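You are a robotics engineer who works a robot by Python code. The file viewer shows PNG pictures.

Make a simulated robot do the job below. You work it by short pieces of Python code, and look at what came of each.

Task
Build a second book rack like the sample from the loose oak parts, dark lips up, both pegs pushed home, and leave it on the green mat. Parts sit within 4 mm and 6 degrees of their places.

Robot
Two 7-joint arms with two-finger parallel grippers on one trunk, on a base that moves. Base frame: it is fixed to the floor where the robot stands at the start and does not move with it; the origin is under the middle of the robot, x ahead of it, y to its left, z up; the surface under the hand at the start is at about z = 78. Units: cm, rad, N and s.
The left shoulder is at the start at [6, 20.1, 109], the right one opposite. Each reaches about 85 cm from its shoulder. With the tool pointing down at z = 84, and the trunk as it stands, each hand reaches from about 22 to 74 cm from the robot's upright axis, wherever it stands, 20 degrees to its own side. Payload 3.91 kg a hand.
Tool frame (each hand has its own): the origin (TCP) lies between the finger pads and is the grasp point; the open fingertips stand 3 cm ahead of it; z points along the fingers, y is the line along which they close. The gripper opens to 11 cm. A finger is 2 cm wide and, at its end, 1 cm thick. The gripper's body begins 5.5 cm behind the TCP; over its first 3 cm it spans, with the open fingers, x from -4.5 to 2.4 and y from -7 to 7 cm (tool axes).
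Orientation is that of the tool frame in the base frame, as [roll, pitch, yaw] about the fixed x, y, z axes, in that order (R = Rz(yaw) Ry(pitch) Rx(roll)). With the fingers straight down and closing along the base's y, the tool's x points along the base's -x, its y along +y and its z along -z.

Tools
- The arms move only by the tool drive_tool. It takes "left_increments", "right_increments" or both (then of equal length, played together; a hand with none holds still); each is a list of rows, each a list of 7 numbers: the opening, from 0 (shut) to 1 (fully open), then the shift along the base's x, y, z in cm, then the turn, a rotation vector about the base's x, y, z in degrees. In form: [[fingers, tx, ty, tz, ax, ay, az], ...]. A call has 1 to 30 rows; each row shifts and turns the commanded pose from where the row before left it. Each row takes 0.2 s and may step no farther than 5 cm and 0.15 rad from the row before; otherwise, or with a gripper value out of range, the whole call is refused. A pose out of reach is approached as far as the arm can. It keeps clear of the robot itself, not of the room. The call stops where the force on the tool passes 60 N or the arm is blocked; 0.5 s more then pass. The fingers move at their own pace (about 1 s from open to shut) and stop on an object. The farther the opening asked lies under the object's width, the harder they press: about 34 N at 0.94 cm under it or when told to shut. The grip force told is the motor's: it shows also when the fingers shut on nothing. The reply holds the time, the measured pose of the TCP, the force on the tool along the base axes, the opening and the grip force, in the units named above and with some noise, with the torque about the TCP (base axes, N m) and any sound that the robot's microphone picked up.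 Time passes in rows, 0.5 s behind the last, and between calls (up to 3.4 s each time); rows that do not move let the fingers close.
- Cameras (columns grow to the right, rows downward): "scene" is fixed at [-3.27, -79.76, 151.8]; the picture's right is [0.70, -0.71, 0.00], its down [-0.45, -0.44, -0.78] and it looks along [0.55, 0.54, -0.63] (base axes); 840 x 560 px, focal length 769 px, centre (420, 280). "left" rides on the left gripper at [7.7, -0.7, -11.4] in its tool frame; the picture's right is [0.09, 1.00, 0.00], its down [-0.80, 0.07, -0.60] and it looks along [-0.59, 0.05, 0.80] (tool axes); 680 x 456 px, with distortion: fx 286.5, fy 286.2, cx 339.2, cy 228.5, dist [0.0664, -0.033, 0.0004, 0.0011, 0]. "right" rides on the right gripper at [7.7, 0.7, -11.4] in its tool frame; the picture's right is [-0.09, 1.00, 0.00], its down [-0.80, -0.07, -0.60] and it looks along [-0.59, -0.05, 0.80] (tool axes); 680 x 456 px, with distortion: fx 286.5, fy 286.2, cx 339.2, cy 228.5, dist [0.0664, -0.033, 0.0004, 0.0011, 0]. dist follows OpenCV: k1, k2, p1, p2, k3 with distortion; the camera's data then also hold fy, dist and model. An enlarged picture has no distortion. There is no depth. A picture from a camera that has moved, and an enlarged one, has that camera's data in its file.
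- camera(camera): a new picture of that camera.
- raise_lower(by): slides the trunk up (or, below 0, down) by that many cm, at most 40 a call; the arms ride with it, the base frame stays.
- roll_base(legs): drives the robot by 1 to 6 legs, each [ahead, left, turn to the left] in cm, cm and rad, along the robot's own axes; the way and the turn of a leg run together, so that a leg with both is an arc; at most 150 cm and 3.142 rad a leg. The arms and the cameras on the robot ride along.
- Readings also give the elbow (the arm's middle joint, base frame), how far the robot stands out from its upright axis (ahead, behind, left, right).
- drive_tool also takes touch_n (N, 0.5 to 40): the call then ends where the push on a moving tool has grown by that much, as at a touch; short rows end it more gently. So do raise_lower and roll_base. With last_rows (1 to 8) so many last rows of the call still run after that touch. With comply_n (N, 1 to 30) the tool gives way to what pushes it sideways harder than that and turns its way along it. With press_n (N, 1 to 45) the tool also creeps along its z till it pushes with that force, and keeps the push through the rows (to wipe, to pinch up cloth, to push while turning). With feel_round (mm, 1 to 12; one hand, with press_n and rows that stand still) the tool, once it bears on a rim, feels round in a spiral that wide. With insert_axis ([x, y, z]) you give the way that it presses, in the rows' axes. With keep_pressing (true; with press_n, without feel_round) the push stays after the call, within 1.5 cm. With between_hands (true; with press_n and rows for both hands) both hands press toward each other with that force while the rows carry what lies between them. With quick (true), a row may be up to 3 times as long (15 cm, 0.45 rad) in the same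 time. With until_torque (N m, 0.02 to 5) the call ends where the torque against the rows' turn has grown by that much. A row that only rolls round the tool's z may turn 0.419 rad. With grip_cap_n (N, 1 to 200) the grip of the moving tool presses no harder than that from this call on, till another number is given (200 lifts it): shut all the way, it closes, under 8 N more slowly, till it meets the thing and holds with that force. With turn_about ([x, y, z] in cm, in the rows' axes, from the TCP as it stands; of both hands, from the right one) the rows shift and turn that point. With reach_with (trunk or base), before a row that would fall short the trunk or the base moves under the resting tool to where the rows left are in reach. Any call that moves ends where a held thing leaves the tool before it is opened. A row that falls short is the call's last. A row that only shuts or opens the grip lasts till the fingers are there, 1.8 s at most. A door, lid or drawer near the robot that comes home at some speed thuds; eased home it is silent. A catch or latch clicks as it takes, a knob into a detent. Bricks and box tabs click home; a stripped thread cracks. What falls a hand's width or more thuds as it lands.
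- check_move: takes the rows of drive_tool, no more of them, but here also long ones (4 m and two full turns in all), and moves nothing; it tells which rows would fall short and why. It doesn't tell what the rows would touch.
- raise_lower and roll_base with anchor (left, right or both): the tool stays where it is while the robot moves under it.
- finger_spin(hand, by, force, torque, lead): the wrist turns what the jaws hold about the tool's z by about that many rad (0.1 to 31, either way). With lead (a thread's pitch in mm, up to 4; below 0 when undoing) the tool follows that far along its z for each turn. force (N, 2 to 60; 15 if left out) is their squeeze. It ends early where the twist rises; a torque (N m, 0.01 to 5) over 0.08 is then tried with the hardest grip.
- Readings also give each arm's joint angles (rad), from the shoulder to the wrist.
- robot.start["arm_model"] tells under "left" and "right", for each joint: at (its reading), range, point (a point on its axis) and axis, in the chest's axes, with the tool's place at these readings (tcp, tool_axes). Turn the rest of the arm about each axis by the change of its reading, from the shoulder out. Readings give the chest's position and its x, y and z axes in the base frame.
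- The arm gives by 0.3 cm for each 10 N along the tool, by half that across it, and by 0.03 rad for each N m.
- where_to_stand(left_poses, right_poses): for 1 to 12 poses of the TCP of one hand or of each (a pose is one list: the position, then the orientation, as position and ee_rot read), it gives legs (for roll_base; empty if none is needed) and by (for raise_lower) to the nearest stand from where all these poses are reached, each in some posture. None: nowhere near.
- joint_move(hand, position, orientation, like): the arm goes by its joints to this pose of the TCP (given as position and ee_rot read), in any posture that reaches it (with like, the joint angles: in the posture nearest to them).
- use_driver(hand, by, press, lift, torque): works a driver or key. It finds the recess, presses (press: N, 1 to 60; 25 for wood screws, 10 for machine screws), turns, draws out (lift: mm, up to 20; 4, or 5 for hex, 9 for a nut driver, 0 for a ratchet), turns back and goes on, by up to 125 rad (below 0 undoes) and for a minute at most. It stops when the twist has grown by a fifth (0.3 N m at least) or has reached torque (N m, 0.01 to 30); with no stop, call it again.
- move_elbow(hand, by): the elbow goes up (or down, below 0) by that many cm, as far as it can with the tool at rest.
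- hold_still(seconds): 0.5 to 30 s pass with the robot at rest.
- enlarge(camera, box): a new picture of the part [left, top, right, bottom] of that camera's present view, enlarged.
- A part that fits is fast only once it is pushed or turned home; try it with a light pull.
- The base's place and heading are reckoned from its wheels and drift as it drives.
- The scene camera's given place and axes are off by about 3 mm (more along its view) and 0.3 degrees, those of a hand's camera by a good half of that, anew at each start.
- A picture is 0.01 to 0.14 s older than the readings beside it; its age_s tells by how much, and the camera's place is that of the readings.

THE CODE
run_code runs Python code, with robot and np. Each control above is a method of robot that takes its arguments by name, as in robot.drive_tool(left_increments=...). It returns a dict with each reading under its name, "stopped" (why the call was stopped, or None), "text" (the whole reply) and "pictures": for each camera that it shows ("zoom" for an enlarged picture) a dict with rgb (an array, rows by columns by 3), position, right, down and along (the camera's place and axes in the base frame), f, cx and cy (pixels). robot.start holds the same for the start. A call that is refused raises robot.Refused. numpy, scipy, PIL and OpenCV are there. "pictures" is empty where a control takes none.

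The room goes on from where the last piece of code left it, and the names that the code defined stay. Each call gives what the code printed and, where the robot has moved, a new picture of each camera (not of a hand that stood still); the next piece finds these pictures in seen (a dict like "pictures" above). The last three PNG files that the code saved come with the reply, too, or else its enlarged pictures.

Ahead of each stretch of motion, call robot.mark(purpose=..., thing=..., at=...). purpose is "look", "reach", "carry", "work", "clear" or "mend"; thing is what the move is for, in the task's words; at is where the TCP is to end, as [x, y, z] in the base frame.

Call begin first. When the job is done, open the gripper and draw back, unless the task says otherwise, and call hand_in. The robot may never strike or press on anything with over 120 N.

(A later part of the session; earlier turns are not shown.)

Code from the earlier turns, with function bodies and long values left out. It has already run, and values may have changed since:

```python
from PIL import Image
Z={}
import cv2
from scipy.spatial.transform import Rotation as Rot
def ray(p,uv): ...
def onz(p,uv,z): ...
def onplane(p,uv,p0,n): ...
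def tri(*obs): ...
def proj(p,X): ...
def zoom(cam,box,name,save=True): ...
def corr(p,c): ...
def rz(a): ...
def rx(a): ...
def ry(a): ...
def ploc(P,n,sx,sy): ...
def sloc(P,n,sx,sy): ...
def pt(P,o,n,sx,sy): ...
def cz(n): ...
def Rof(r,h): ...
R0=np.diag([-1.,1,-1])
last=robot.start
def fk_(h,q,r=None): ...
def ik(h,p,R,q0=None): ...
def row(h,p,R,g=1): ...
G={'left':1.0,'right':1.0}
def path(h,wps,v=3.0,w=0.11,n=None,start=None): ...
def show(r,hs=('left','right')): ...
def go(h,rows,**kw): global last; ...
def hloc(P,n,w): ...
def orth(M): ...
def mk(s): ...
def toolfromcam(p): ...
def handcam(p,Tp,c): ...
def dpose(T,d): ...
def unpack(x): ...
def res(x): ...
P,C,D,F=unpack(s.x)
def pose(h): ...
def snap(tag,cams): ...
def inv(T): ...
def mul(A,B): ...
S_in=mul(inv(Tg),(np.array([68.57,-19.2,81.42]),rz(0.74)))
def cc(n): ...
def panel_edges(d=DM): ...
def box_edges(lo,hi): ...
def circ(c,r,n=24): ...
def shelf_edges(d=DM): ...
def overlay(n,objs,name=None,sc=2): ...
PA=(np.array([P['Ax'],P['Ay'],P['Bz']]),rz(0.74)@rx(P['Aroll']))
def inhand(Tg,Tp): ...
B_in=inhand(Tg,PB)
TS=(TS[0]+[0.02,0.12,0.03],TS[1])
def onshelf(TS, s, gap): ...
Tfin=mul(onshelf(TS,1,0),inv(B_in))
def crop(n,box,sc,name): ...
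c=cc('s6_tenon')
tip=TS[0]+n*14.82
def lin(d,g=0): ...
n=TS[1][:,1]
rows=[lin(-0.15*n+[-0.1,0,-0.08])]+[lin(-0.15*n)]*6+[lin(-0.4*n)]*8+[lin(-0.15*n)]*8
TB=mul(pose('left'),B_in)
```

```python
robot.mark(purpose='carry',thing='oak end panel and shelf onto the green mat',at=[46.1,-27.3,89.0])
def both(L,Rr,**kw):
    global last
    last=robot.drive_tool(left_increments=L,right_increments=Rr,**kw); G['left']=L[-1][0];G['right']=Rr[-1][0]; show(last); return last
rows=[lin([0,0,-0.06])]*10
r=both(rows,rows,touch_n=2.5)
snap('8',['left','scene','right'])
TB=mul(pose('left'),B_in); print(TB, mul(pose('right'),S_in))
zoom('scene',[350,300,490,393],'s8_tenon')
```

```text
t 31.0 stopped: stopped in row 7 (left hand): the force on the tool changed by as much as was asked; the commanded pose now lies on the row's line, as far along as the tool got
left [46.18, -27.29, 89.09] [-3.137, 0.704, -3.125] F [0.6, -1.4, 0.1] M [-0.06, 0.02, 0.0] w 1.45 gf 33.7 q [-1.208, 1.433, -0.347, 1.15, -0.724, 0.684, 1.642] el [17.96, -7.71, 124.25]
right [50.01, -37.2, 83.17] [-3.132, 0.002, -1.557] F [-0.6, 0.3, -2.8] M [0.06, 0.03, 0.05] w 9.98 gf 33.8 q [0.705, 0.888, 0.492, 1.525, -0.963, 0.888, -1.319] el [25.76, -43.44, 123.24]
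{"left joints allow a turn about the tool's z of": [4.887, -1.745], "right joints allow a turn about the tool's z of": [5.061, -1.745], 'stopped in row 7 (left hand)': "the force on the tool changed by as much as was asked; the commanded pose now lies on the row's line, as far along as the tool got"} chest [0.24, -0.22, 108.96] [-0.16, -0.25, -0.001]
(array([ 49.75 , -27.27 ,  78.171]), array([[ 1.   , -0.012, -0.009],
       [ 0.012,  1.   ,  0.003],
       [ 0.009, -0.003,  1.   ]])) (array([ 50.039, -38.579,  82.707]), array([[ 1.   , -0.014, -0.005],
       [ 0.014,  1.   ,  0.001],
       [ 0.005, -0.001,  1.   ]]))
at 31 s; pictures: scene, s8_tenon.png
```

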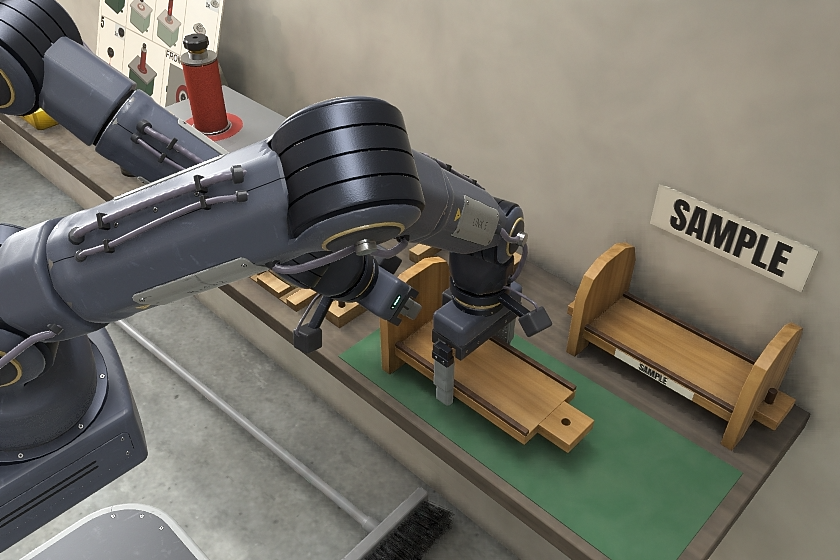

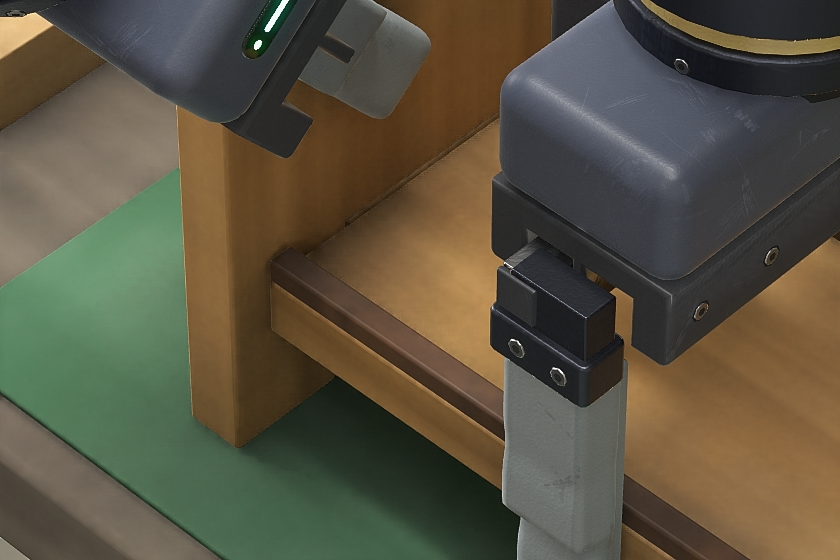

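```python
zoom('left',[290,35,420,175],'l8_tenon')
th=30
Rp=rz(0.72)@rx(-th)@rz(90)@R0
# virtual pad corner (tool x=+1, z=+3) sits 0.45 past the peg axis and 0.5 below the peg top
def pegtool(top,R,du=0.45,dh=0.5): return np.array(top)+[0,-du,-dh]-R@[1,0,3]
gP=pegtool(F['peg1'],Rp); print(gP,Rp)
p,R=pose('left')
from scipy.spatial.transform import Slerp
def slerp(A,B,t): return Slerp([0,1],Rot.from_matrix([A,B]))(t).as_matrix()
G['left']=0.33
wps=[(p-6.8*R[:,2],R,0.33),([42.5,-20,96.5],slerp(R,Rp,.3),0.33),([46,-11.5,93],slerp(R,Rp,.85),0.3),(gP-4.0*Rp[:,2]+[0,-1,0.3],Rp,0.28)]
rows=path('left',wps,v=2.0,w=0.11); print(len(rows))
print(robot.check_move(left_increments=rows)['text'])
G['left']=0
def handpts(w):
    B=[([-2.4,-5.7,-11],[2.4,5.7,-5.5]),([-4.5,-2.2,-11],[-2.4,2.2,-6]),([6.3,-2.6,-14.6],[10.5,2.6,-10.2]),([-3.7,-3.7,-17],[3.7,3.7,-11]),([-5,-5,-25],[5,5,-17]),([-1,w/2,-5.5],[1,w/2+1.5,3]),([-1,-w/2-1.5,-5.5],[1,-w/2,3])]
    return np.concatenate([np.stack(np.meshgrid(*[np.linspace(a,b,6) for a,b in zip(lo,hi)]),-1).reshape(-1,3) for lo,hi in B]),B
def boxdist(X,T,lo,hi):
    Y=(X-T[0])@T[1]; return np.linalg.norm(np.maximum(0,np.maximum(np.array(lo)-Y,Y-hi)),axis=1).min()
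def pandist(X,T): return min(boxdist(X,T,[-w,-.75,0],[w,.75,h]) for w,h in[(6,10.3),(5.4,11.6),(4.85,12.9),(3.5,13.5),(2.3,14.05)])
def sweep(h,rows,obst):
    p,R=pose(h)
    for r_ in rows:
        p=p+r_[1:4];R=Rot.from_rotvec(np.radians(r_[4:])).as_matrix()@R
        X=p+handpts(max(1,11*r_[0]))[0]@R.T
        print(p.round(1),{k:round(float(f(X)),1) for k,f in obst.items()})
TR=pose('right')
I3=(np.zeros(3),np.eye(3))
OB={'B':lambda X:pandist(X,TB),'A':lambda X:pandist(X,PA),'R':lambda X:min(boxdist(X,TR,lo,hi) for lo,hi in handpts(10)[1]),'sander':lambda X:boxdist(X,I3,[42.5,11.4,78],[66,35,91.6])}
sweep('left',rows,OB)
```

```text
[ 47.005 -13.067  83.928] [[ 0.011 -1.     0.006]
 [-0.866 -0.013 -0.5  ]
 [ 0.5   -0.    -0.866]]
24
every row is in reach
[ 45.8 -27.3  89.5] {'B': 1.1, 'A': 21.7, 'R': 2.1, 'sander': 33.1}
[ 44.8 -27.3  90.6] {'B': 1.1, 'A': 22.0, 'R': 2.2, 'sander': 33.2}
[ 43.3 -27.3  92.2] {'B': 1.1, 'A': 22.6, 'R': 2.7, 'sander': 33.5}
[ 42.2 -27.3  93.6] {'B': 1.3, 'A': 23.2, 'R': 3.5, 'sander': 33.8}
[ 41.8 -27.3  94.4] {'B': 1.8, 'A': 23.6, 'R': 3.7, 'sander': 34.0}
[ 41.9 -26.5  95.1] {'B': 2.0, 'A': 23.0, 'R': 4.1, 'sander': 33.5}
[ 42.  -25.1  95.6] {'B': 2.3, 'A': 21.5, 'R': 3.8, 'sander': 32.1}
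[ 42.1 -23.3  96.1] {'B': 2.7, 'A': 19.7, 'R': 4.7, 'sander': 30.3}
[ 42.3 -21.5  96.4] {'B': 3.4, 'A': 18.0, 'R': 6.4, 'sander': 28.5}
[ 42.5 -20.1  96.5] {'B': 4.3, 'A': 16.7, 'R': 7.4, 'sander': 27.1}
[ 42.7 -18.9  96.5] {'B': 5.1, 'A': 15.7, 'R': 8.2, 'sander': 25.9}
[ 43.  -17.7  96.3] {'B': 6.0, 'A': 14.8, 'R': 9.3, 'sander': 24.7}
[ 43.3 -16.5  96.2] {'B': 7.1, 'A': 13.8, 'R': 10.6, 'sander': 23.5}
[ 43.7 -15.4  95.9] {'B': 8.1, 'A': 12.9, 'R': 12.1, 'sander': 22.3}
[ 44.1 -14.3  95.6] {'B': 9.1, 'A': 12.1, 'R': 12.0, 'sander': 21.2}
[ 44.5 -13.3  95.1] {'B': 10.1, 'A': 10.8, 'R': 12.1, 'sander': 20.2}
[ 44.9 -12.5  94.7] {'B': 11.0, 'A': 9.6, 'R': 12.6, 'sander': 19.1}
[ 45.3 -11.9  94.1] {'B': 11.7, 'A': 8.4, 'R': 13.3, 'sander': 18.1}
[ 45.7 -11.6  93.5] {'B': 12.2, 'A': 7.4, 'R': 14.1, 'sander': 17.3}
[ 46.1 -11.5  92.8] {'B': 12.4, 'A': 6.5, 'R': 14.8, 'sander': 16.7}
[ 46.4 -11.6  91.1] {'B': 12.4, 'A': 5.3, 'R': 15.4, 'sander': 15.8}
[ 46.7 -11.8  89.3] {'B': 12.3, 'A': 4.3, 'R': 15.9, 'sander': 14.7}
[ 46.9 -12.   88.1] {'B': 12.1, 'A': 3.6, 'R': 16.1, 'sander': 13.8}
[ 47.  -12.1  87.7] {'B': 12.1, 'A': 3.4, 'R': 16.2, 'sander': 13.5}
at 31 s; pictures: scene, l8_tenon.png
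```

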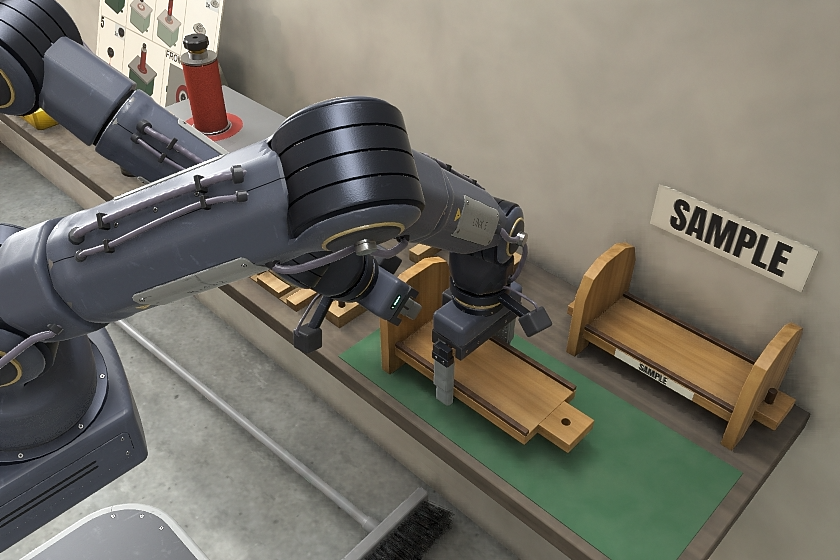

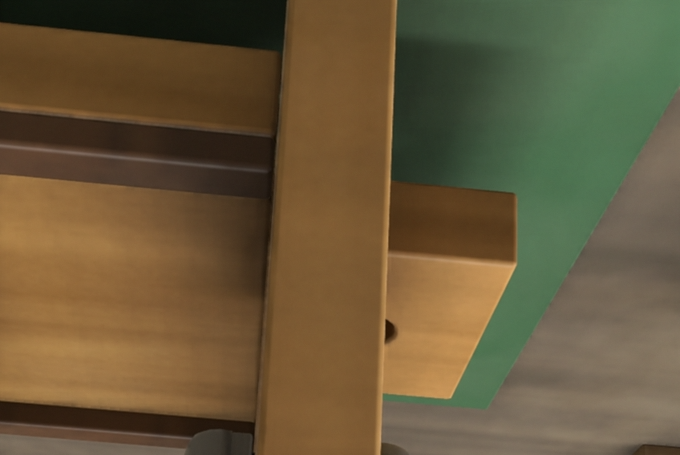

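```python
robot.mark(purpose='reach',thing='first peg',at=[float(a) for a in gP])
r=go('left',[lin([0,0,0],0.33)]+rows)
snap('9',['left','scene','right'])
print(pose('left'))
zoom('left',[250,100,430,220],'l9_peg')
```

```text
t 36.7 stopped: None
left [46.93, -12.29, 87.7] [3.142, -0.519, -1.562] F [0.3, -0.5, 0.3] M [0.0, -0.05, 0.03] w 3.09 gf 0.0 q [-0.403, 1.065, 0.066, 1.559, 0.215, 0.45, 1.82] el [33.33, 14.71, 128.31]
right [50.02, -37.2, 83.16] [-3.132, 0.002, -1.559] F [0.1, 0.3, -3.2] M [0.01, 0.01, 0.02] w 9.98 gf 33.7 q [0.705, 0.888, 0.492, 1.525, -0.963, 0.888, -1.319] el [25.76, -43.44, 123.24]
{"left joints allow a turn about the tool's z of": [5.76, -1.745]} chest [0.34, -0.12, 109.14] [-0.16, -0.25, -0.001]
(array([ 46.982, -12.217,  87.712]), array([[ 0.007, -1.   ,  0.004],
       [-0.868, -0.008, -0.496],
       [ 0.496, -0.   , -0.868]]))
at 37 s; pictures: scene, left, l9_peg.png
```

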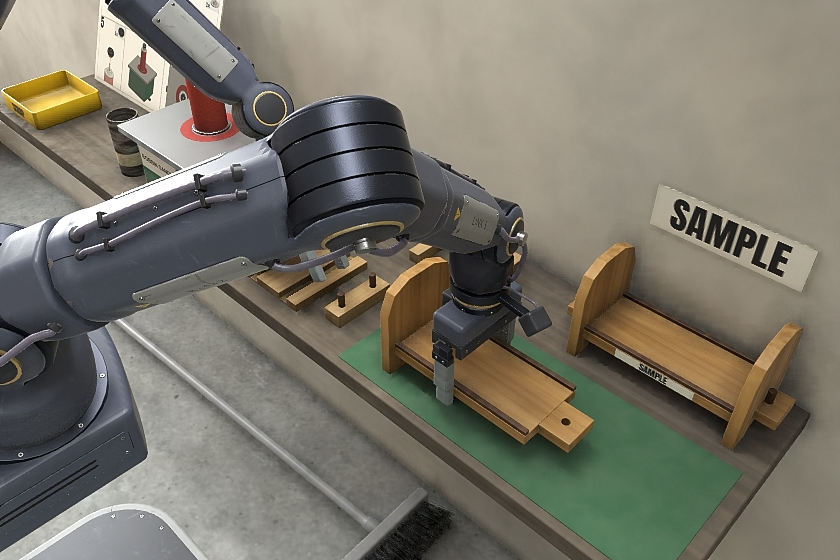

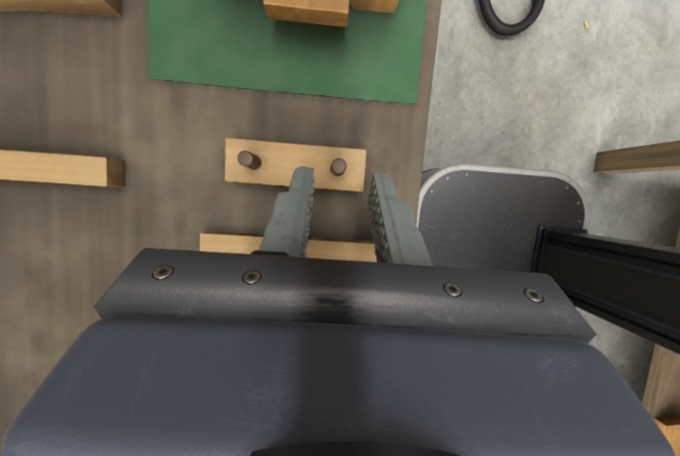

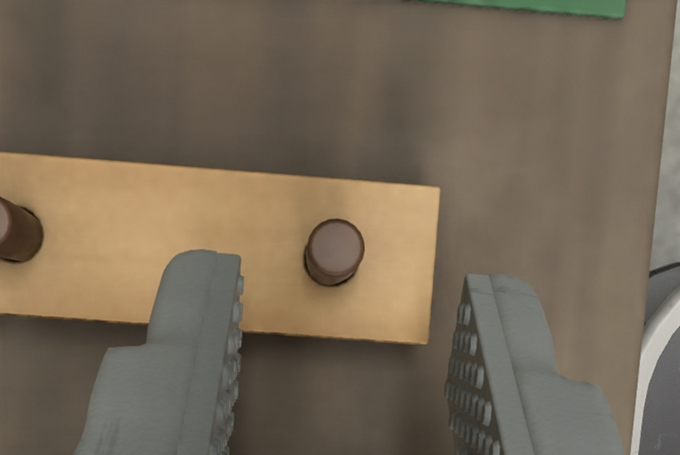

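```python
c=cc('l9_peg'); Tl=toolfromcam(Z['l9_peg']); print(Tl[0],c['position'])
pg=onz(c,(336,246.5),82.33); print('peg',pg,'dia',np.linalg.norm(onz(c,(307.5,246.5),82.25)-onz(c,(364.5,246.5),82.25)))
print('block corner',onz(c,(440,187),80.12),F['bl1'],onz(c,(428,345),80.12),F['bl2'])
for uv in [(241,255),(467,274)]:
    print(Tl[1].T@(onplane(c,uv,Tl[0]+Tl[1]@[0,0,2.9],Tl[1][:,2])-Tl[0]))
zoom('scene',[280,240,400,330],'s9_pegs')
zoom('left',[230,0,430,70],'l9_tenon')
```

```text
[ 47.035 -12.144  87.724] [ 47.871 -13.141 101.417]
peg [ 47.202 -14.983  82.33 ] dia 0.9858291030541302
block corner [ 45.233 -16.486  80.12 ] [ 45.092 -16.509  80.13 ] [ 45.18  -13.478  80.12 ] [ 45.056 -13.518  80.085]
[ 0.981 -1.598  2.9  ]
[0.974 1.631 2.9  ]
at 37 s; pictures: s9_pegs.png, l9_tenon.png
```

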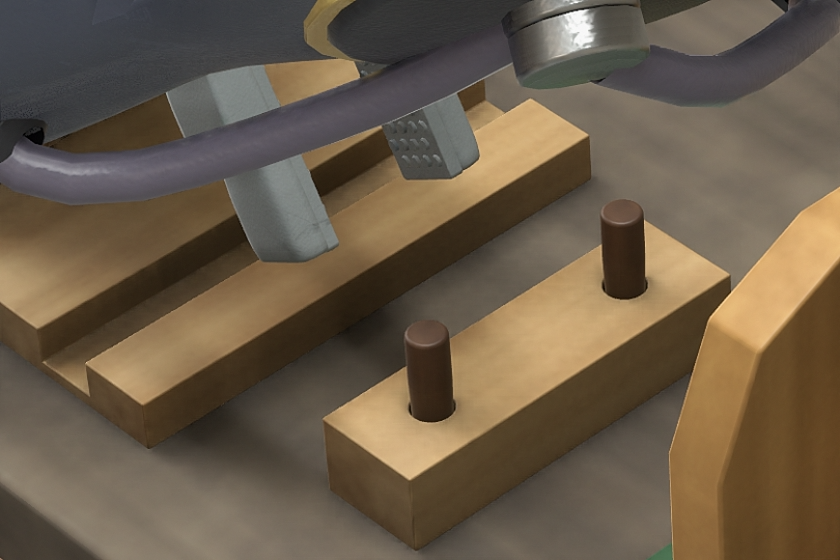

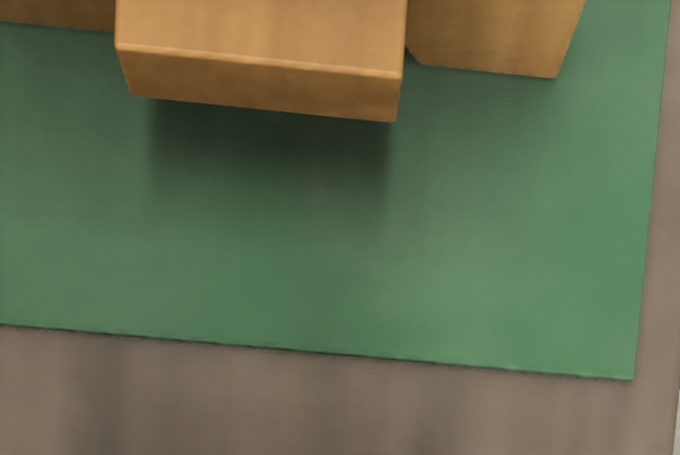

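```python
c=cc('s9_pegs')
for uv in [(406,179),(450,178)]:
    print(Tl[1].T@(onplane(c,uv,Tl[0]+Tl[1]@[0,-1.6,0]+[-0.14,0,0],Tl[1][:,1])-Tl[0]))
def cpose(h):
    p=robot.camera(camera=h)['pictures'][h]; p['cam']=h; return toolfromcam(p)
gP=pegtool(pg,Rp,0.42,0.58); print(gP)
rows=path('left',[(gP,Rp,0.28)],v=1.0,start=cpose('left'))
r=go('left',rows,touch_n=4)
Tl=cpose('left');print(Tl)
zoom('left',[280,130,400,210],'l10_peg')
zoom('scene',[280,240,400,330],'s10_pegs')
```

```text
[-0.919 -1.46   2.959]
[ 0.893 -1.46   2.951]
[ 47.173 -13.037  83.848]
t 39.1 stopped: None
left [47.04, -12.89, 83.78] [3.141, -0.527, -1.554] F [0.0, -0.2, -0.3] M [0.02, -0.01, 0.0] w 3.09 gf 0.1 q [-0.374, 1.168, 0.084, 1.52, 0.225, 0.384, 1.782] el [34.79, 13.76, 125.4]
right [50.02, -37.2, 83.16] [-3.132, 0.002, -1.559] F [0.0, 0.3, -4.6] M [0.04, -0.02, 0.02] w 9.98 gf 34.3 q [0.705, 0.888, 0.492, 1.525, -0.963, 0.888, -1.319] el [25.76, -43.44, 123.24]
{"left joints allow a turn about the tool's z of": [5.76, -1.745]} chest [0.34, -0.12, 109.14] [-0.16, -0.25, -0.001]
(array([ 47.15 , -12.888,  83.855]), array([[ 0.014, -1.   ,  0.008],
       [-0.863, -0.016, -0.505],
       [ 0.505, -0.   , -0.863]]))
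at 39 s; pictures: scene, left, l10_peg.png, s10_pegs.png
```

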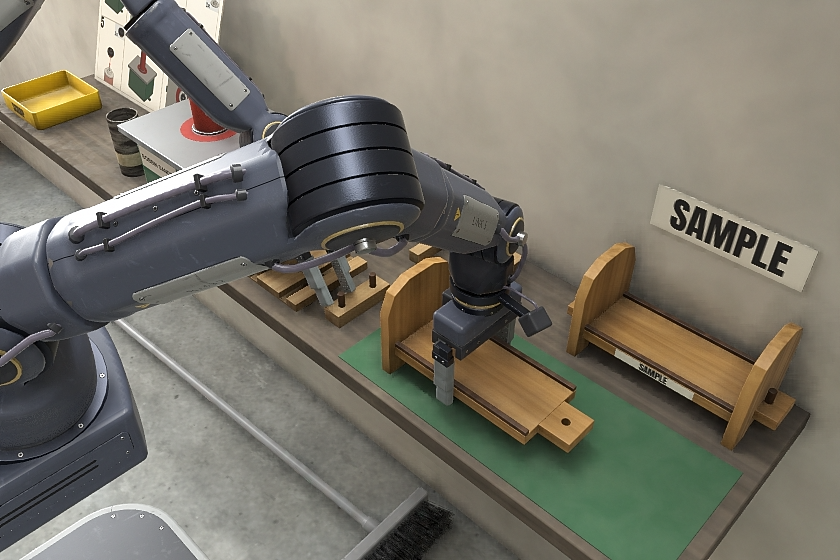

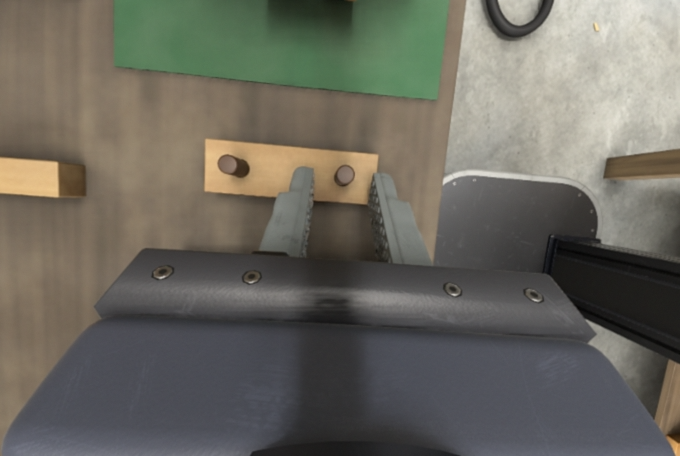

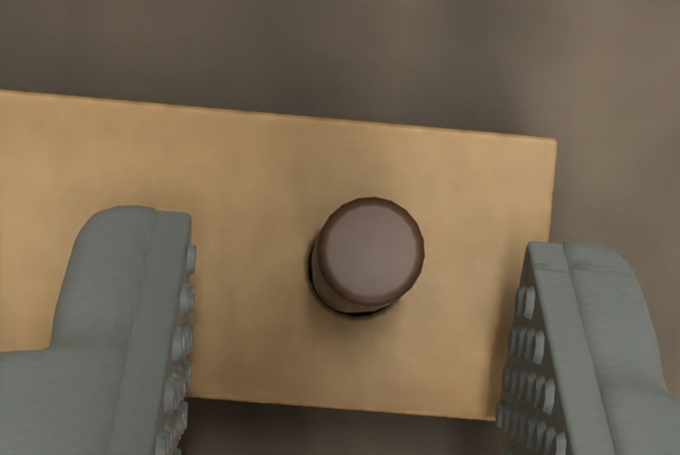

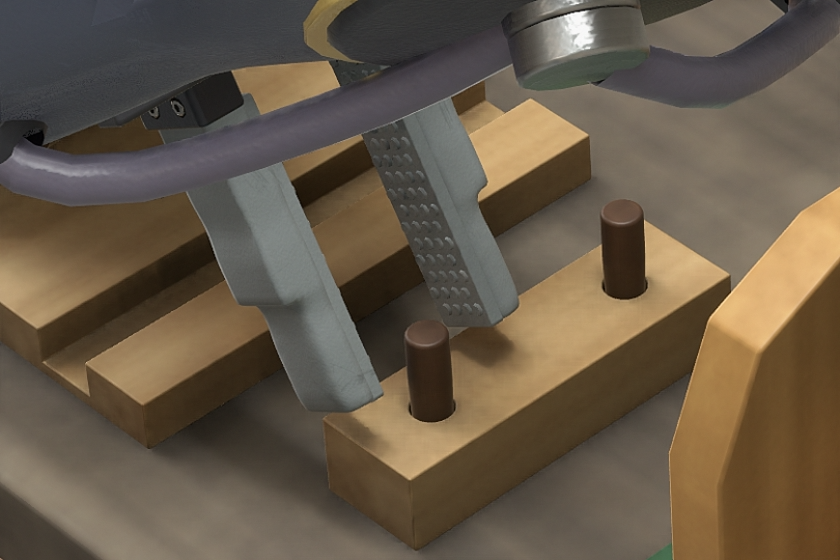

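```python
r=go('left',[lin([-0.06,-0.2,0],0.24),lin([0,0,0],0)])
Tl=cpose('left');print(Tl)
zoom('left',[280,130,400,210],'l11_peg')
zoom('scene',[280,240,400,330],'s11_pegs')
```

```text
t 40.1 stopped: None
left [46.97, -13.08, 83.85] [3.137, -0.525, -1.551] F [0.0, 0.0, -0.4] M [-0.04, 0.0, 0.01] w 0.85 gf 34.6 q [-0.367, 1.171, 0.101, 1.513, 0.178, 0.387, 1.826] el [35.21, 14.28, 125.05]
right [50.02, -37.2, 83.16] [-3.132, 0.002, -1.559] F [0.0, 0.2, -2.1] M [0.05, -0.01, 0.02] w 9.98 gf 34.2 q [0.705, 0.888, 0.492, 1.525, -0.963, 0.888, -1.319] el [25.76, -43.44, 123.24]
{"left joints allow a turn about the tool's z of": [5.76, -1.745]} chest [0.34, -0.12, 109.14] [-0.16, -0.25, -0.001]
(array([ 47.214, -13.176,  83.85 ]), array([[ 0.016, -1.   ,  0.006],
       [-0.865, -0.017, -0.502],
       [ 0.502,  0.003, -0.865]]))
at 40 s; pictures: scene, left, l11_peg.png, s11_pegs.png
```

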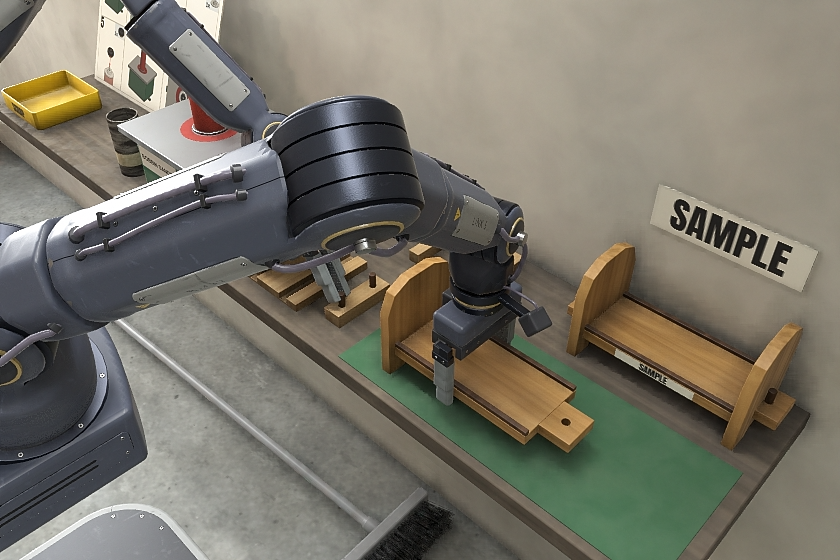

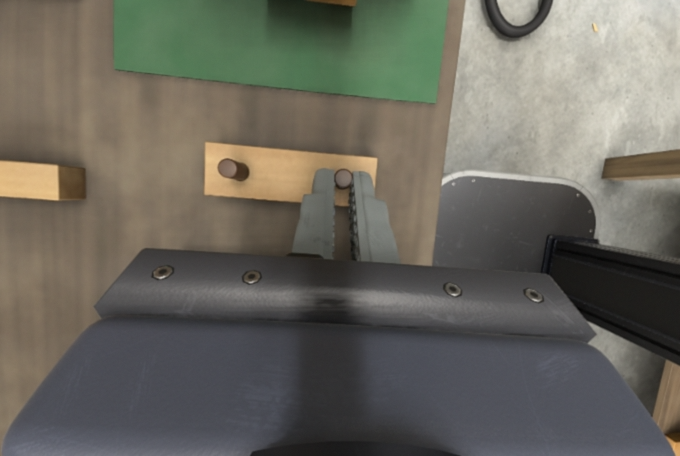

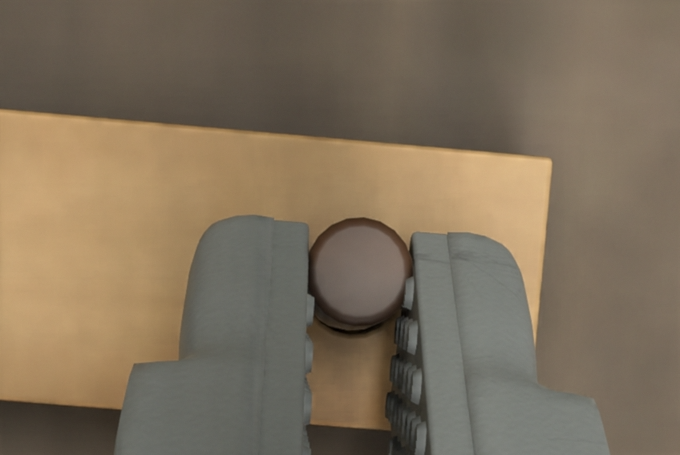

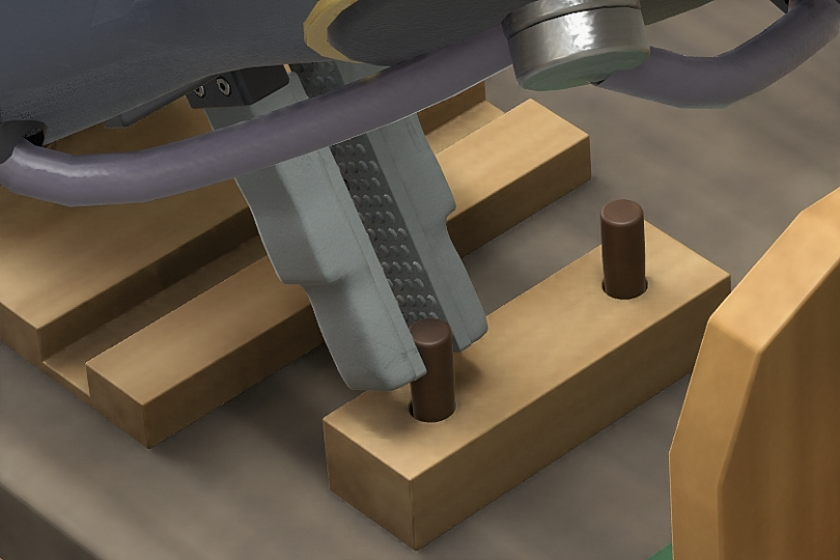

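```python
Tg=cpose('left'); p,R=Tg
TS=mul(cpose('right'),S_in); hole=TS[0]+TS[1]@[0,12.54,0]; print(hole)
robot.mark(purpose='carry',thing='first peg',at=[float(a) for a in hole+[0,1.85,3.3]])
rows=path('left',[(p+[0,0,1.3],R,0),(p+[0,0,2.6],R,0),(p+[0.3,-1.2,4.7],R,0),(p+[1.1,-4.5,5.5],R,0)],v=1.0,start=Tg)
r=go('left',rows)
Tl=cpose('left');print(Tl)
zoom('left',[280,130,400,210],'l12_peg')
zoom('scene',[305,235,425,325],'s12_peg')
zoom('left',[240,0,400,110],'l12_hole')
```

```text
[ 49.916 -26.058  82.642]
t 42.8 stopped: None
left [48.11, -17.79, 89.48] [-3.14, -0.531, -1.553] F [-0.2, -0.1, -0.4] M [0.01, 0.0, 0.01] w 0.85 gf 34.2 q [-0.508, 1.131, 0.054, 1.393, 0.206, 0.525, 1.939] el [32.66, 10.73, 127.7]
right [50.02, -37.2, 83.16] [-3.132, 0.002, -1.559] F [0.4, -0.5, -3.4] M [0.02, -0.01, -0.02] w 9.98 gf 34.1 q [0.705, 0.888, 0.492, 1.525, -0.963, 0.888, -1.318] el [25.76, -43.44, 123.24]
{"left joints allow a turn about the tool's z of": [5.76, -1.571]} chest [0.33, -0.14, 109.14] [-0.16, -0.25, -0.001]
(array([ 48.153, -17.792,  89.58 ]), array([[ 0.012, -1.   ,  0.008],
       [-0.861, -0.014, -0.509],
       [ 0.509, -0.001, -0.861]]))
at 43 s; pictures: scene, left, l12_peg.png, s12_peg.png, l12_hole.png
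```

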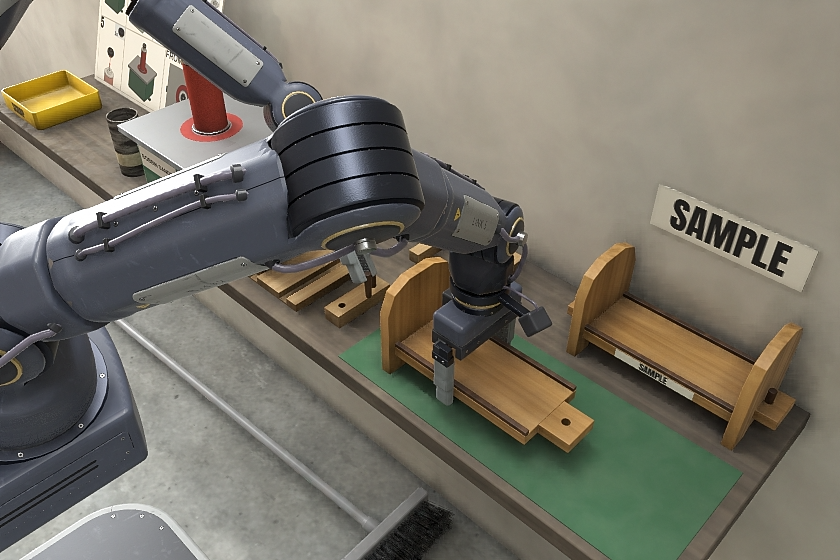

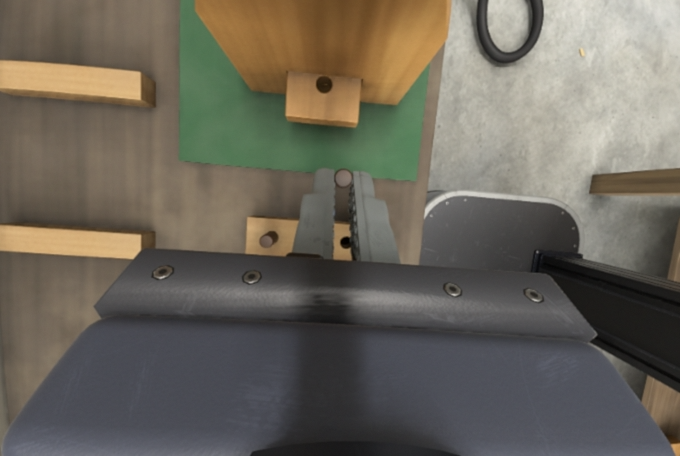

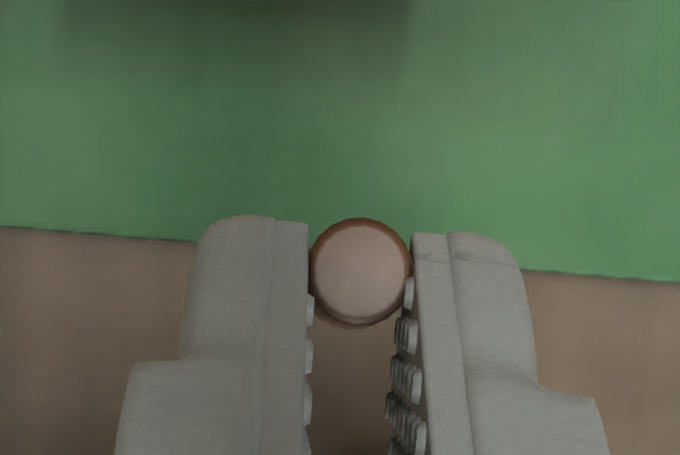

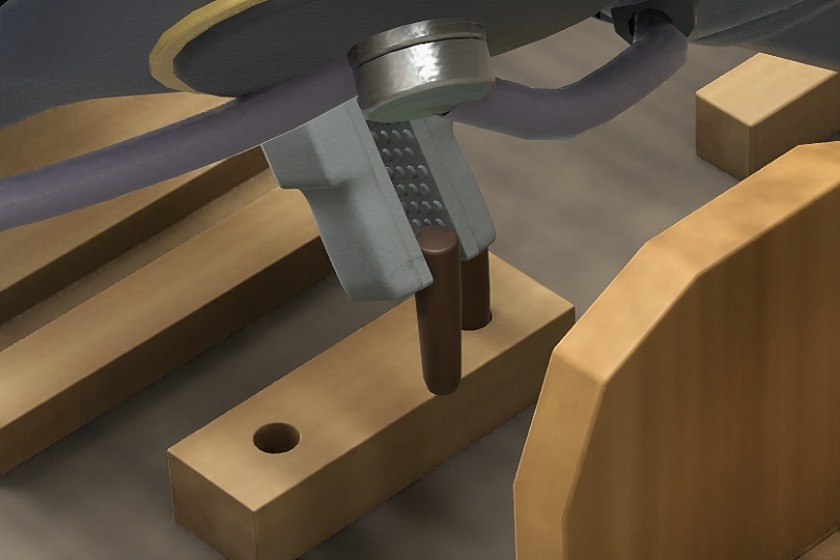

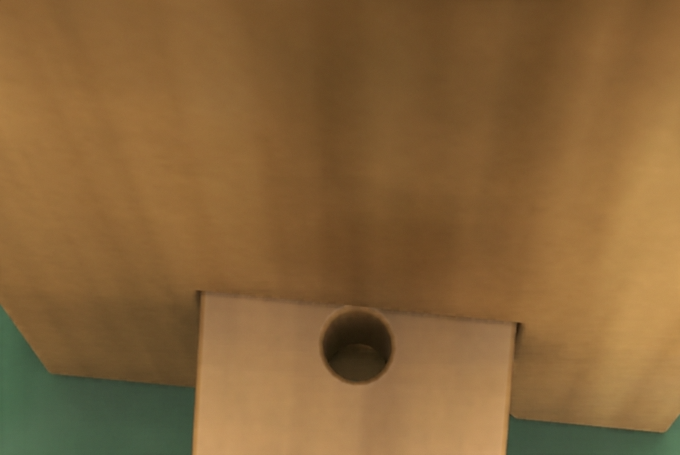

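```python
c=cc('l12_hole')
for z in (82.5,82.64,82.8):
    a,b=onz(c,(200,292),z),onz(c,(518,323),z)
    print(z,np.linalg.norm(a-b),(a+b)/2,onz(c,(357,345),z),np.linalg.norm(onz(c,(320,343),z)-onz(c,(395,348),z)))
top_in=mul(inv(Tg),(onz(cc('l11_peg'),(361,271),82.33),np.eye(3)))[0]; print('top in tool',top_in)
top=Tl[0]+Tl[1]@top_in; print(top,proj(cc('s12_peg'),top),proj(cc('s12_peg'),top-[0,0,4]),proj(cc('l12_peg'),[top,top-[0,0,2.2],top-[0,0,4]]))
crop('s12_peg',(380,210,500,410),5,'c1')
crop('l12_peg',(290,200,430,350),6,'c2')
snap('12',['left','scene'])
Bp=(np.array([49.85,-27.3,78.1]),rz(0.72))
zoom('scene',[350,245,560,385],'s12_panel',False)
overlay('s12_panel',[(Bp,panel_edges()),(TS,shelf_edges())])
```

```text
82.5 5.097979867655043 [ 49.782 -26.774  82.5  ] [ 49.783 -26.199  82.5  ] 1.2041067293718382
82.64 5.063645663995437 [ 49.777 -26.719  82.64 ] [ 49.778 -26.148  82.64 ] 1.1959972336995468
82.8 5.024406574098731 [ 49.771 -26.656  82.8  ] [ 49.771 -26.089  82.8  ] 1.1867292386455
top in tool [0.852 0.015 2.252]
[ 48.166 -19.671  88.075] [[439.774 235.194]] [[447.186 378.523]] [[361.    271.   ]
 [348.551 284.992]
 [340.494 294.048]]
at 43 s; pictures: c1.png, c2.png, s12_panel_o.png
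```

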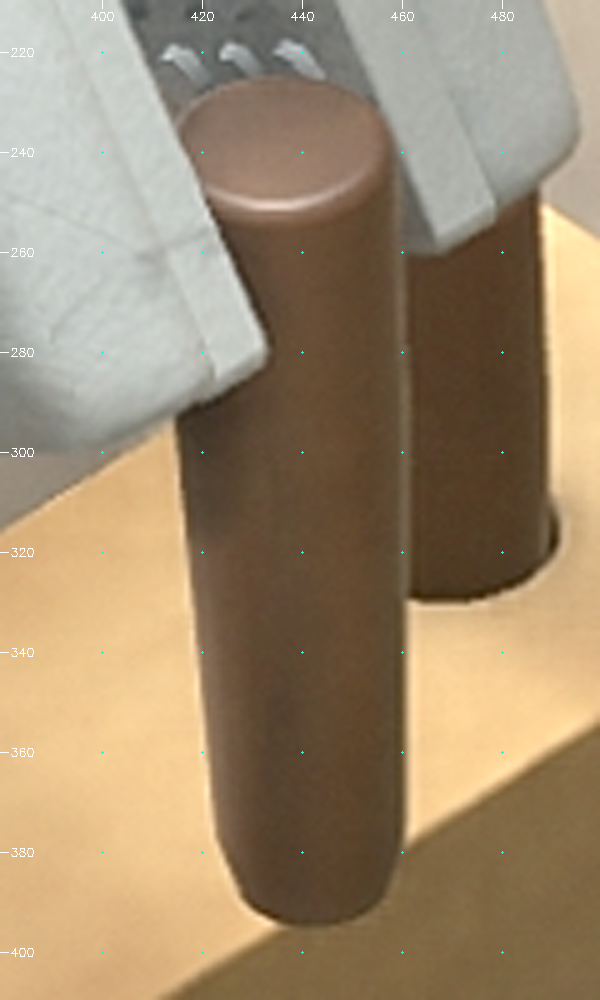

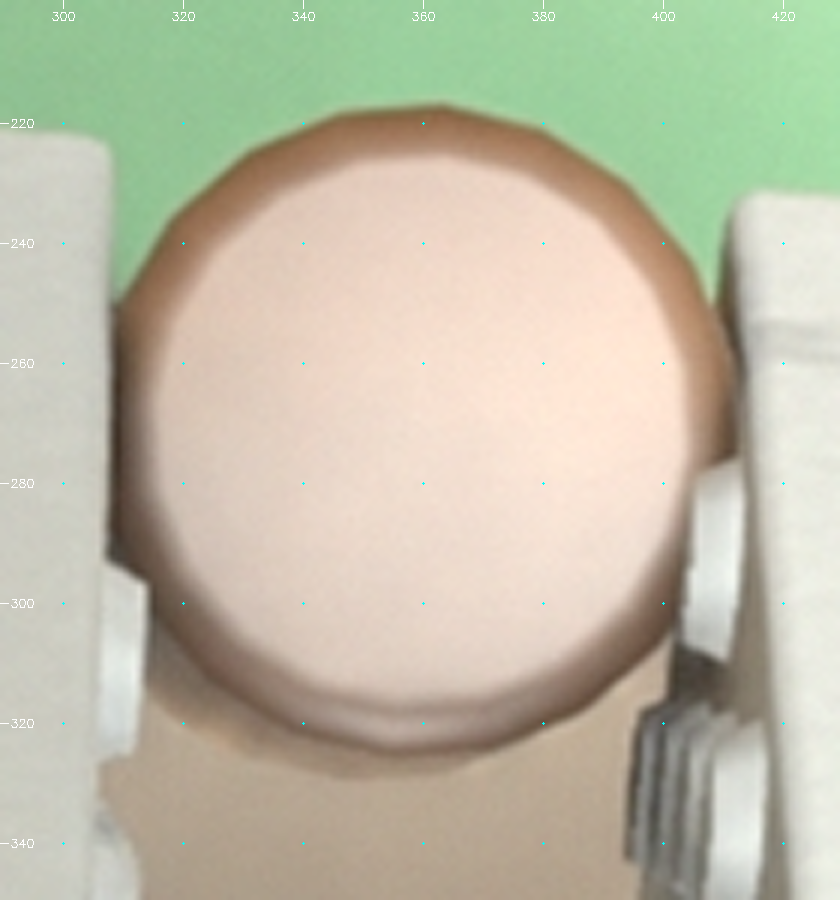

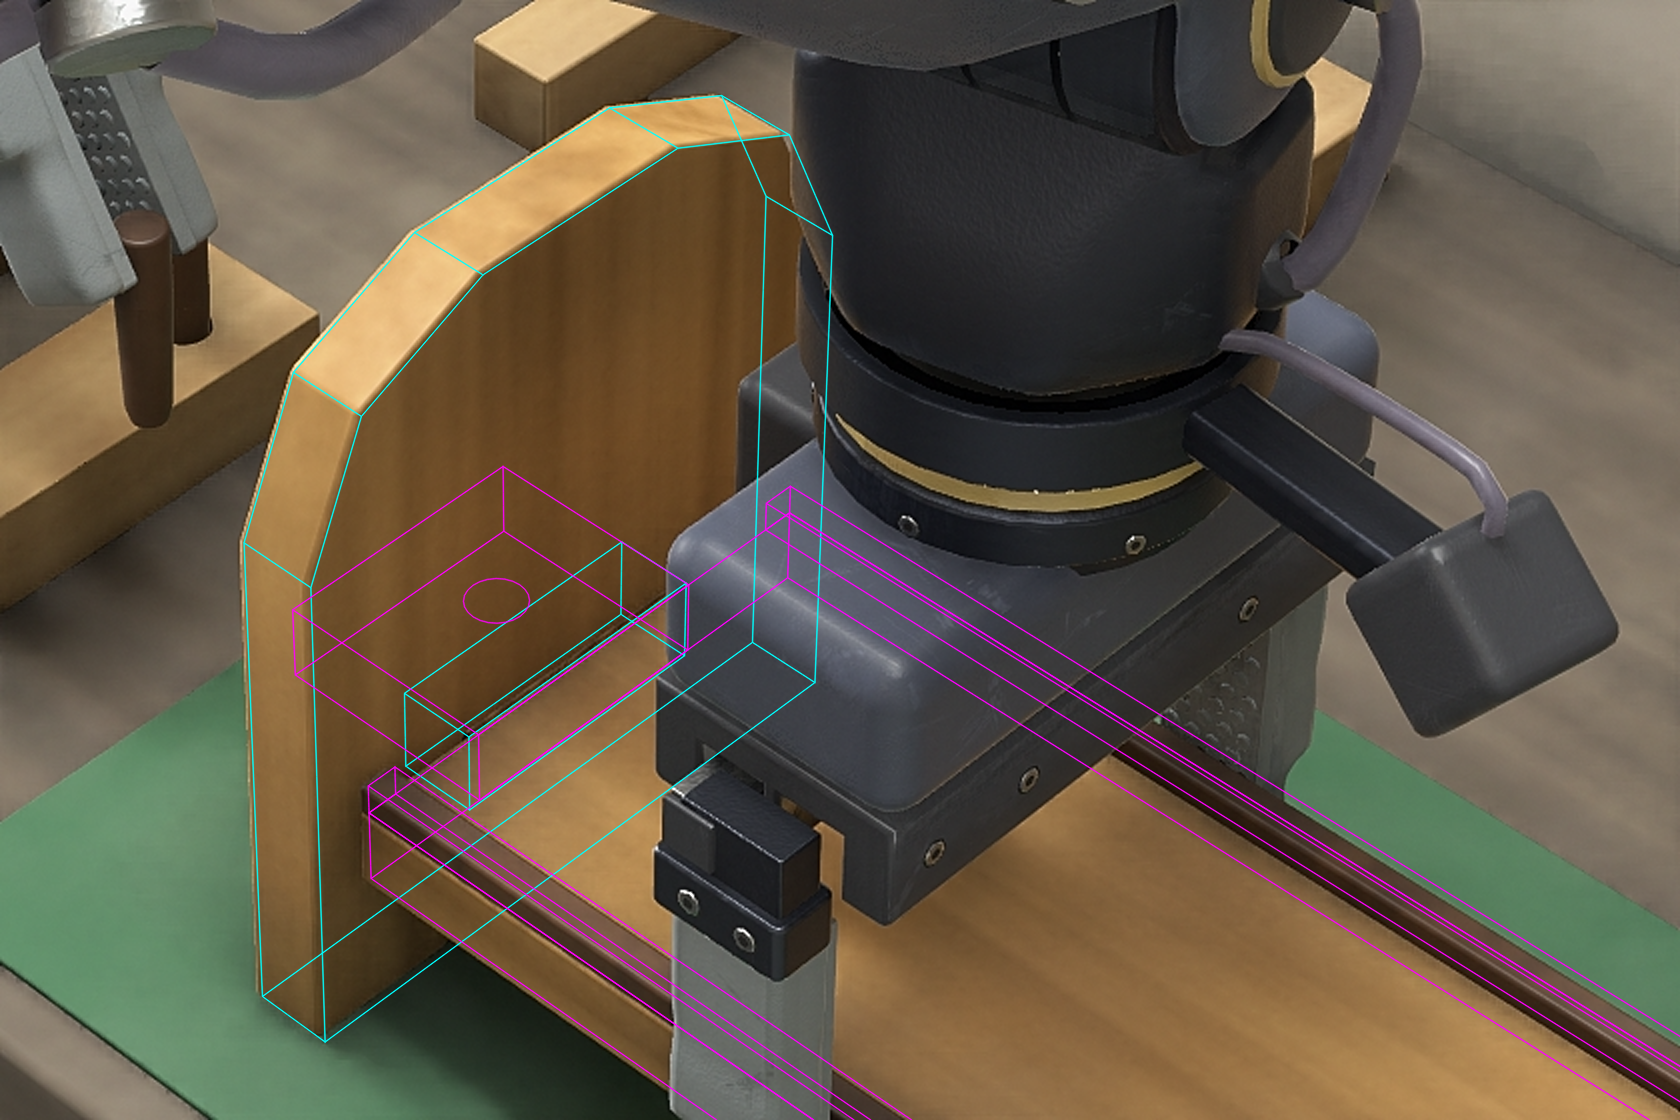

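```python
holeL=np.array([49.78,-26.15,82.64]); Rq=Tg[1]
tgt=holeL+[0,0.2,4.5]-Rq@top_in
rows=path('left',[(tgt+[-0.2,2,0.3],Rq,0),(tgt,Rq,0)],v=1.0,start=Tl)
r=go('left',rows,touch_n=3)
Tl=cpose('left');print(Tl,Tl[0]+Tl[1]@top_in)
zoom('left',[280,130,400,210],'l13_peg')
```

```text
t 46.1 stopped: None
left [49.9, -24.03, 88.45] [3.14, -0.521, -1.553] F [1.1, -0.2, 0.8] M [0.02, 0.04, 0.02] w 0.85 gf 34.0 q [-0.611, 1.295, 0.012, 1.119, 0.213, 0.63, 2.032] el [32.51, 5.86, 123.94]
right [50.02, -37.2, 83.16] [-3.132, 0.002, -1.559] F [0.5, -0.9, -2.6] M [0.05, -0.02, 0.01] w 9.98 gf 34.2 q [0.705, 0.888, 0.492, 1.527, -0.965, 0.888, -1.318] el [25.76, -43.44, 123.24]
{"left joints allow a turn about the tool's z of": [5.76, -1.222]} chest [0.34, -0.16, 109.14] [-0.16, -0.25, -0.001]
(array([ 49.972, -23.947,  88.582]), array([[ 0.014, -1.   ,  0.006],
       [-0.866, -0.016, -0.499],
       [ 0.499,  0.002, -0.867]])) [ 49.984 -25.809  87.056]
at 46 s; pictures: scene, left, l13_peg.png
```

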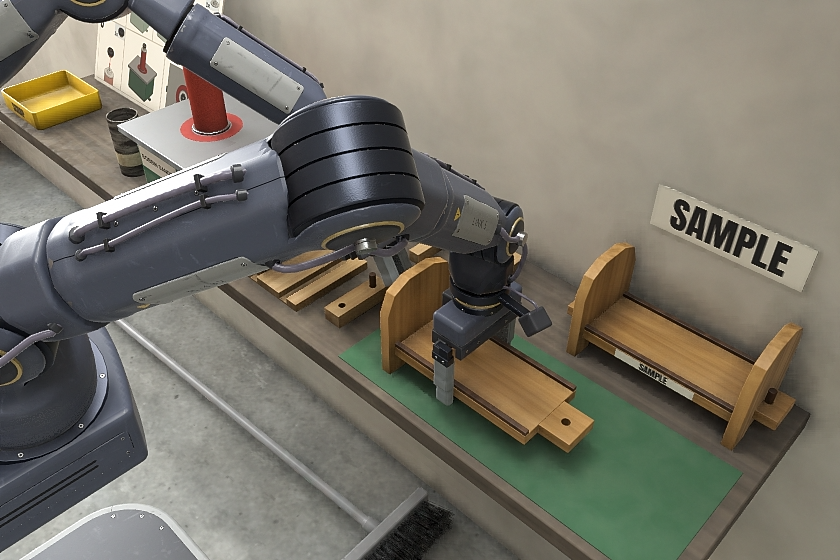

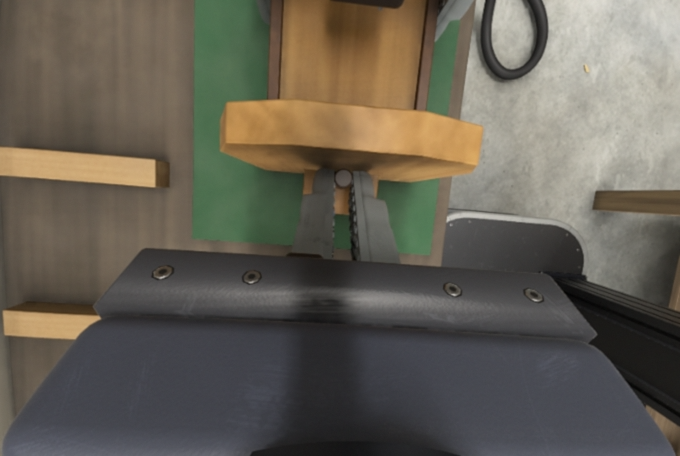

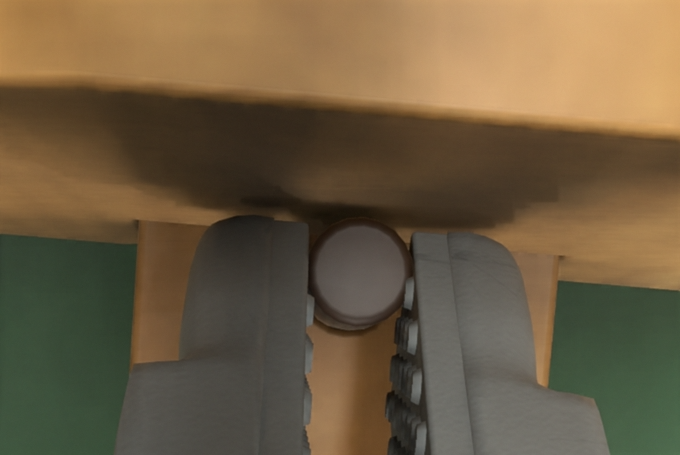

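```python
c=cc('l13_peg'); top=Tl[0]+Tl[1]@top_in
a,b=onz(c,(137,220),82.64),onz(c,(560,256),82.64); print(np.linalg.norm(a-b))
h=(a+b)/2+[-0.007,0.571,0]; print(h,top,h-top, onz(c,(345,336),82.64)-[0,0.6,0]-top)
print('panel top edge',onz(c,(345,110),92.1)-top)
```

```text
5.049543785151287
[ 49.894 -25.876  82.64 ] [ 49.984 -25.809  87.056] [-0.089 -0.067 -4.416] [-0.13  -0.085 -4.416]
panel top edge [ 0.473 -0.651  5.044]
at 46 s; pictures: none, as the robot has not moved
```

```python
robot.mark(purpose='work',thing='first peg pushed home',at=[float(a) for a in Tl[0]+[-0.1,-0.06,-2.65]])
rows=[lin([-0.1,-0.06,-0.15])]+[lin([0,0,-0.2])]*9+[lin([0,0,-0.1])]*9
r=go('left',rows,touch_n=4)
Tl=cpose('left');print(Tl,Tl[0]+Tl[1]@top_in)
zoom('left',[280,130,400,210],'l14_peg')
print(r['text'][-300:])
```

```text
t 48.1 stopped: stopped in row 7 (left hand): the force on the tool changed by as much as was asked; the commanded pose now lies on the row's line, as far along as the tool got
left [49.71, -24.06, 87.58] [-3.14, -0.525, -1.554] F [0.9, 0.3, -0.1] M [0.03, 0.02, 0.01] w 0.85 gf 33.7 q [-0.606, 1.309, 0.016, 1.122, 0.216, 0.611, 2.023] el [32.81, 5.56, 123.46]
right [50.02, -37.24, 83.15] [-3.132, 0.002, -1.559] F [-0.5, -0.5, -3.1] M [0.02, -0.01, 0.02] w 9.98 gf 34.3 q [0.707, 0.888, 0.492, 1.525, -0.963, 0.888, -1.319] el [25.88, -43.44, 123.14]
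{"left joints allow a turn about the tool's z of": [5.76, -1.222], 'stopped in row 7 (left hand)': "the force on the tool changed by as much as was asked; the commanded pose now lies on the row's line, as far along as the tool got"} chest [0.34, -0.16, 109.14] [-0.16, -0.25, -0.001]
(array([ 49.816, -24.102,  87.667]), array([[ 0.014, -1.   ,  0.008],
       [-0.864, -0.016, -0.502],
       [ 0.502, -0.   , -0.865]])) [ 49.832 -25.97   86.148]
56.5, 28.7, 29.6, 51.1]
chest position: [0.34, -0.16, 109.14]
chest axes: [[1.0, 0.0, -0.0025], [0.0, 1.0, 0.0017], [0.0025, -0.0017, 1.0]]
stopped in row 7 (left hand): the force on the tool changed by as much as was asked; the commanded pose now lies on the row's line, as far along as the tool got
at 48 s; pictures: scene, left, l14_peg.png
```

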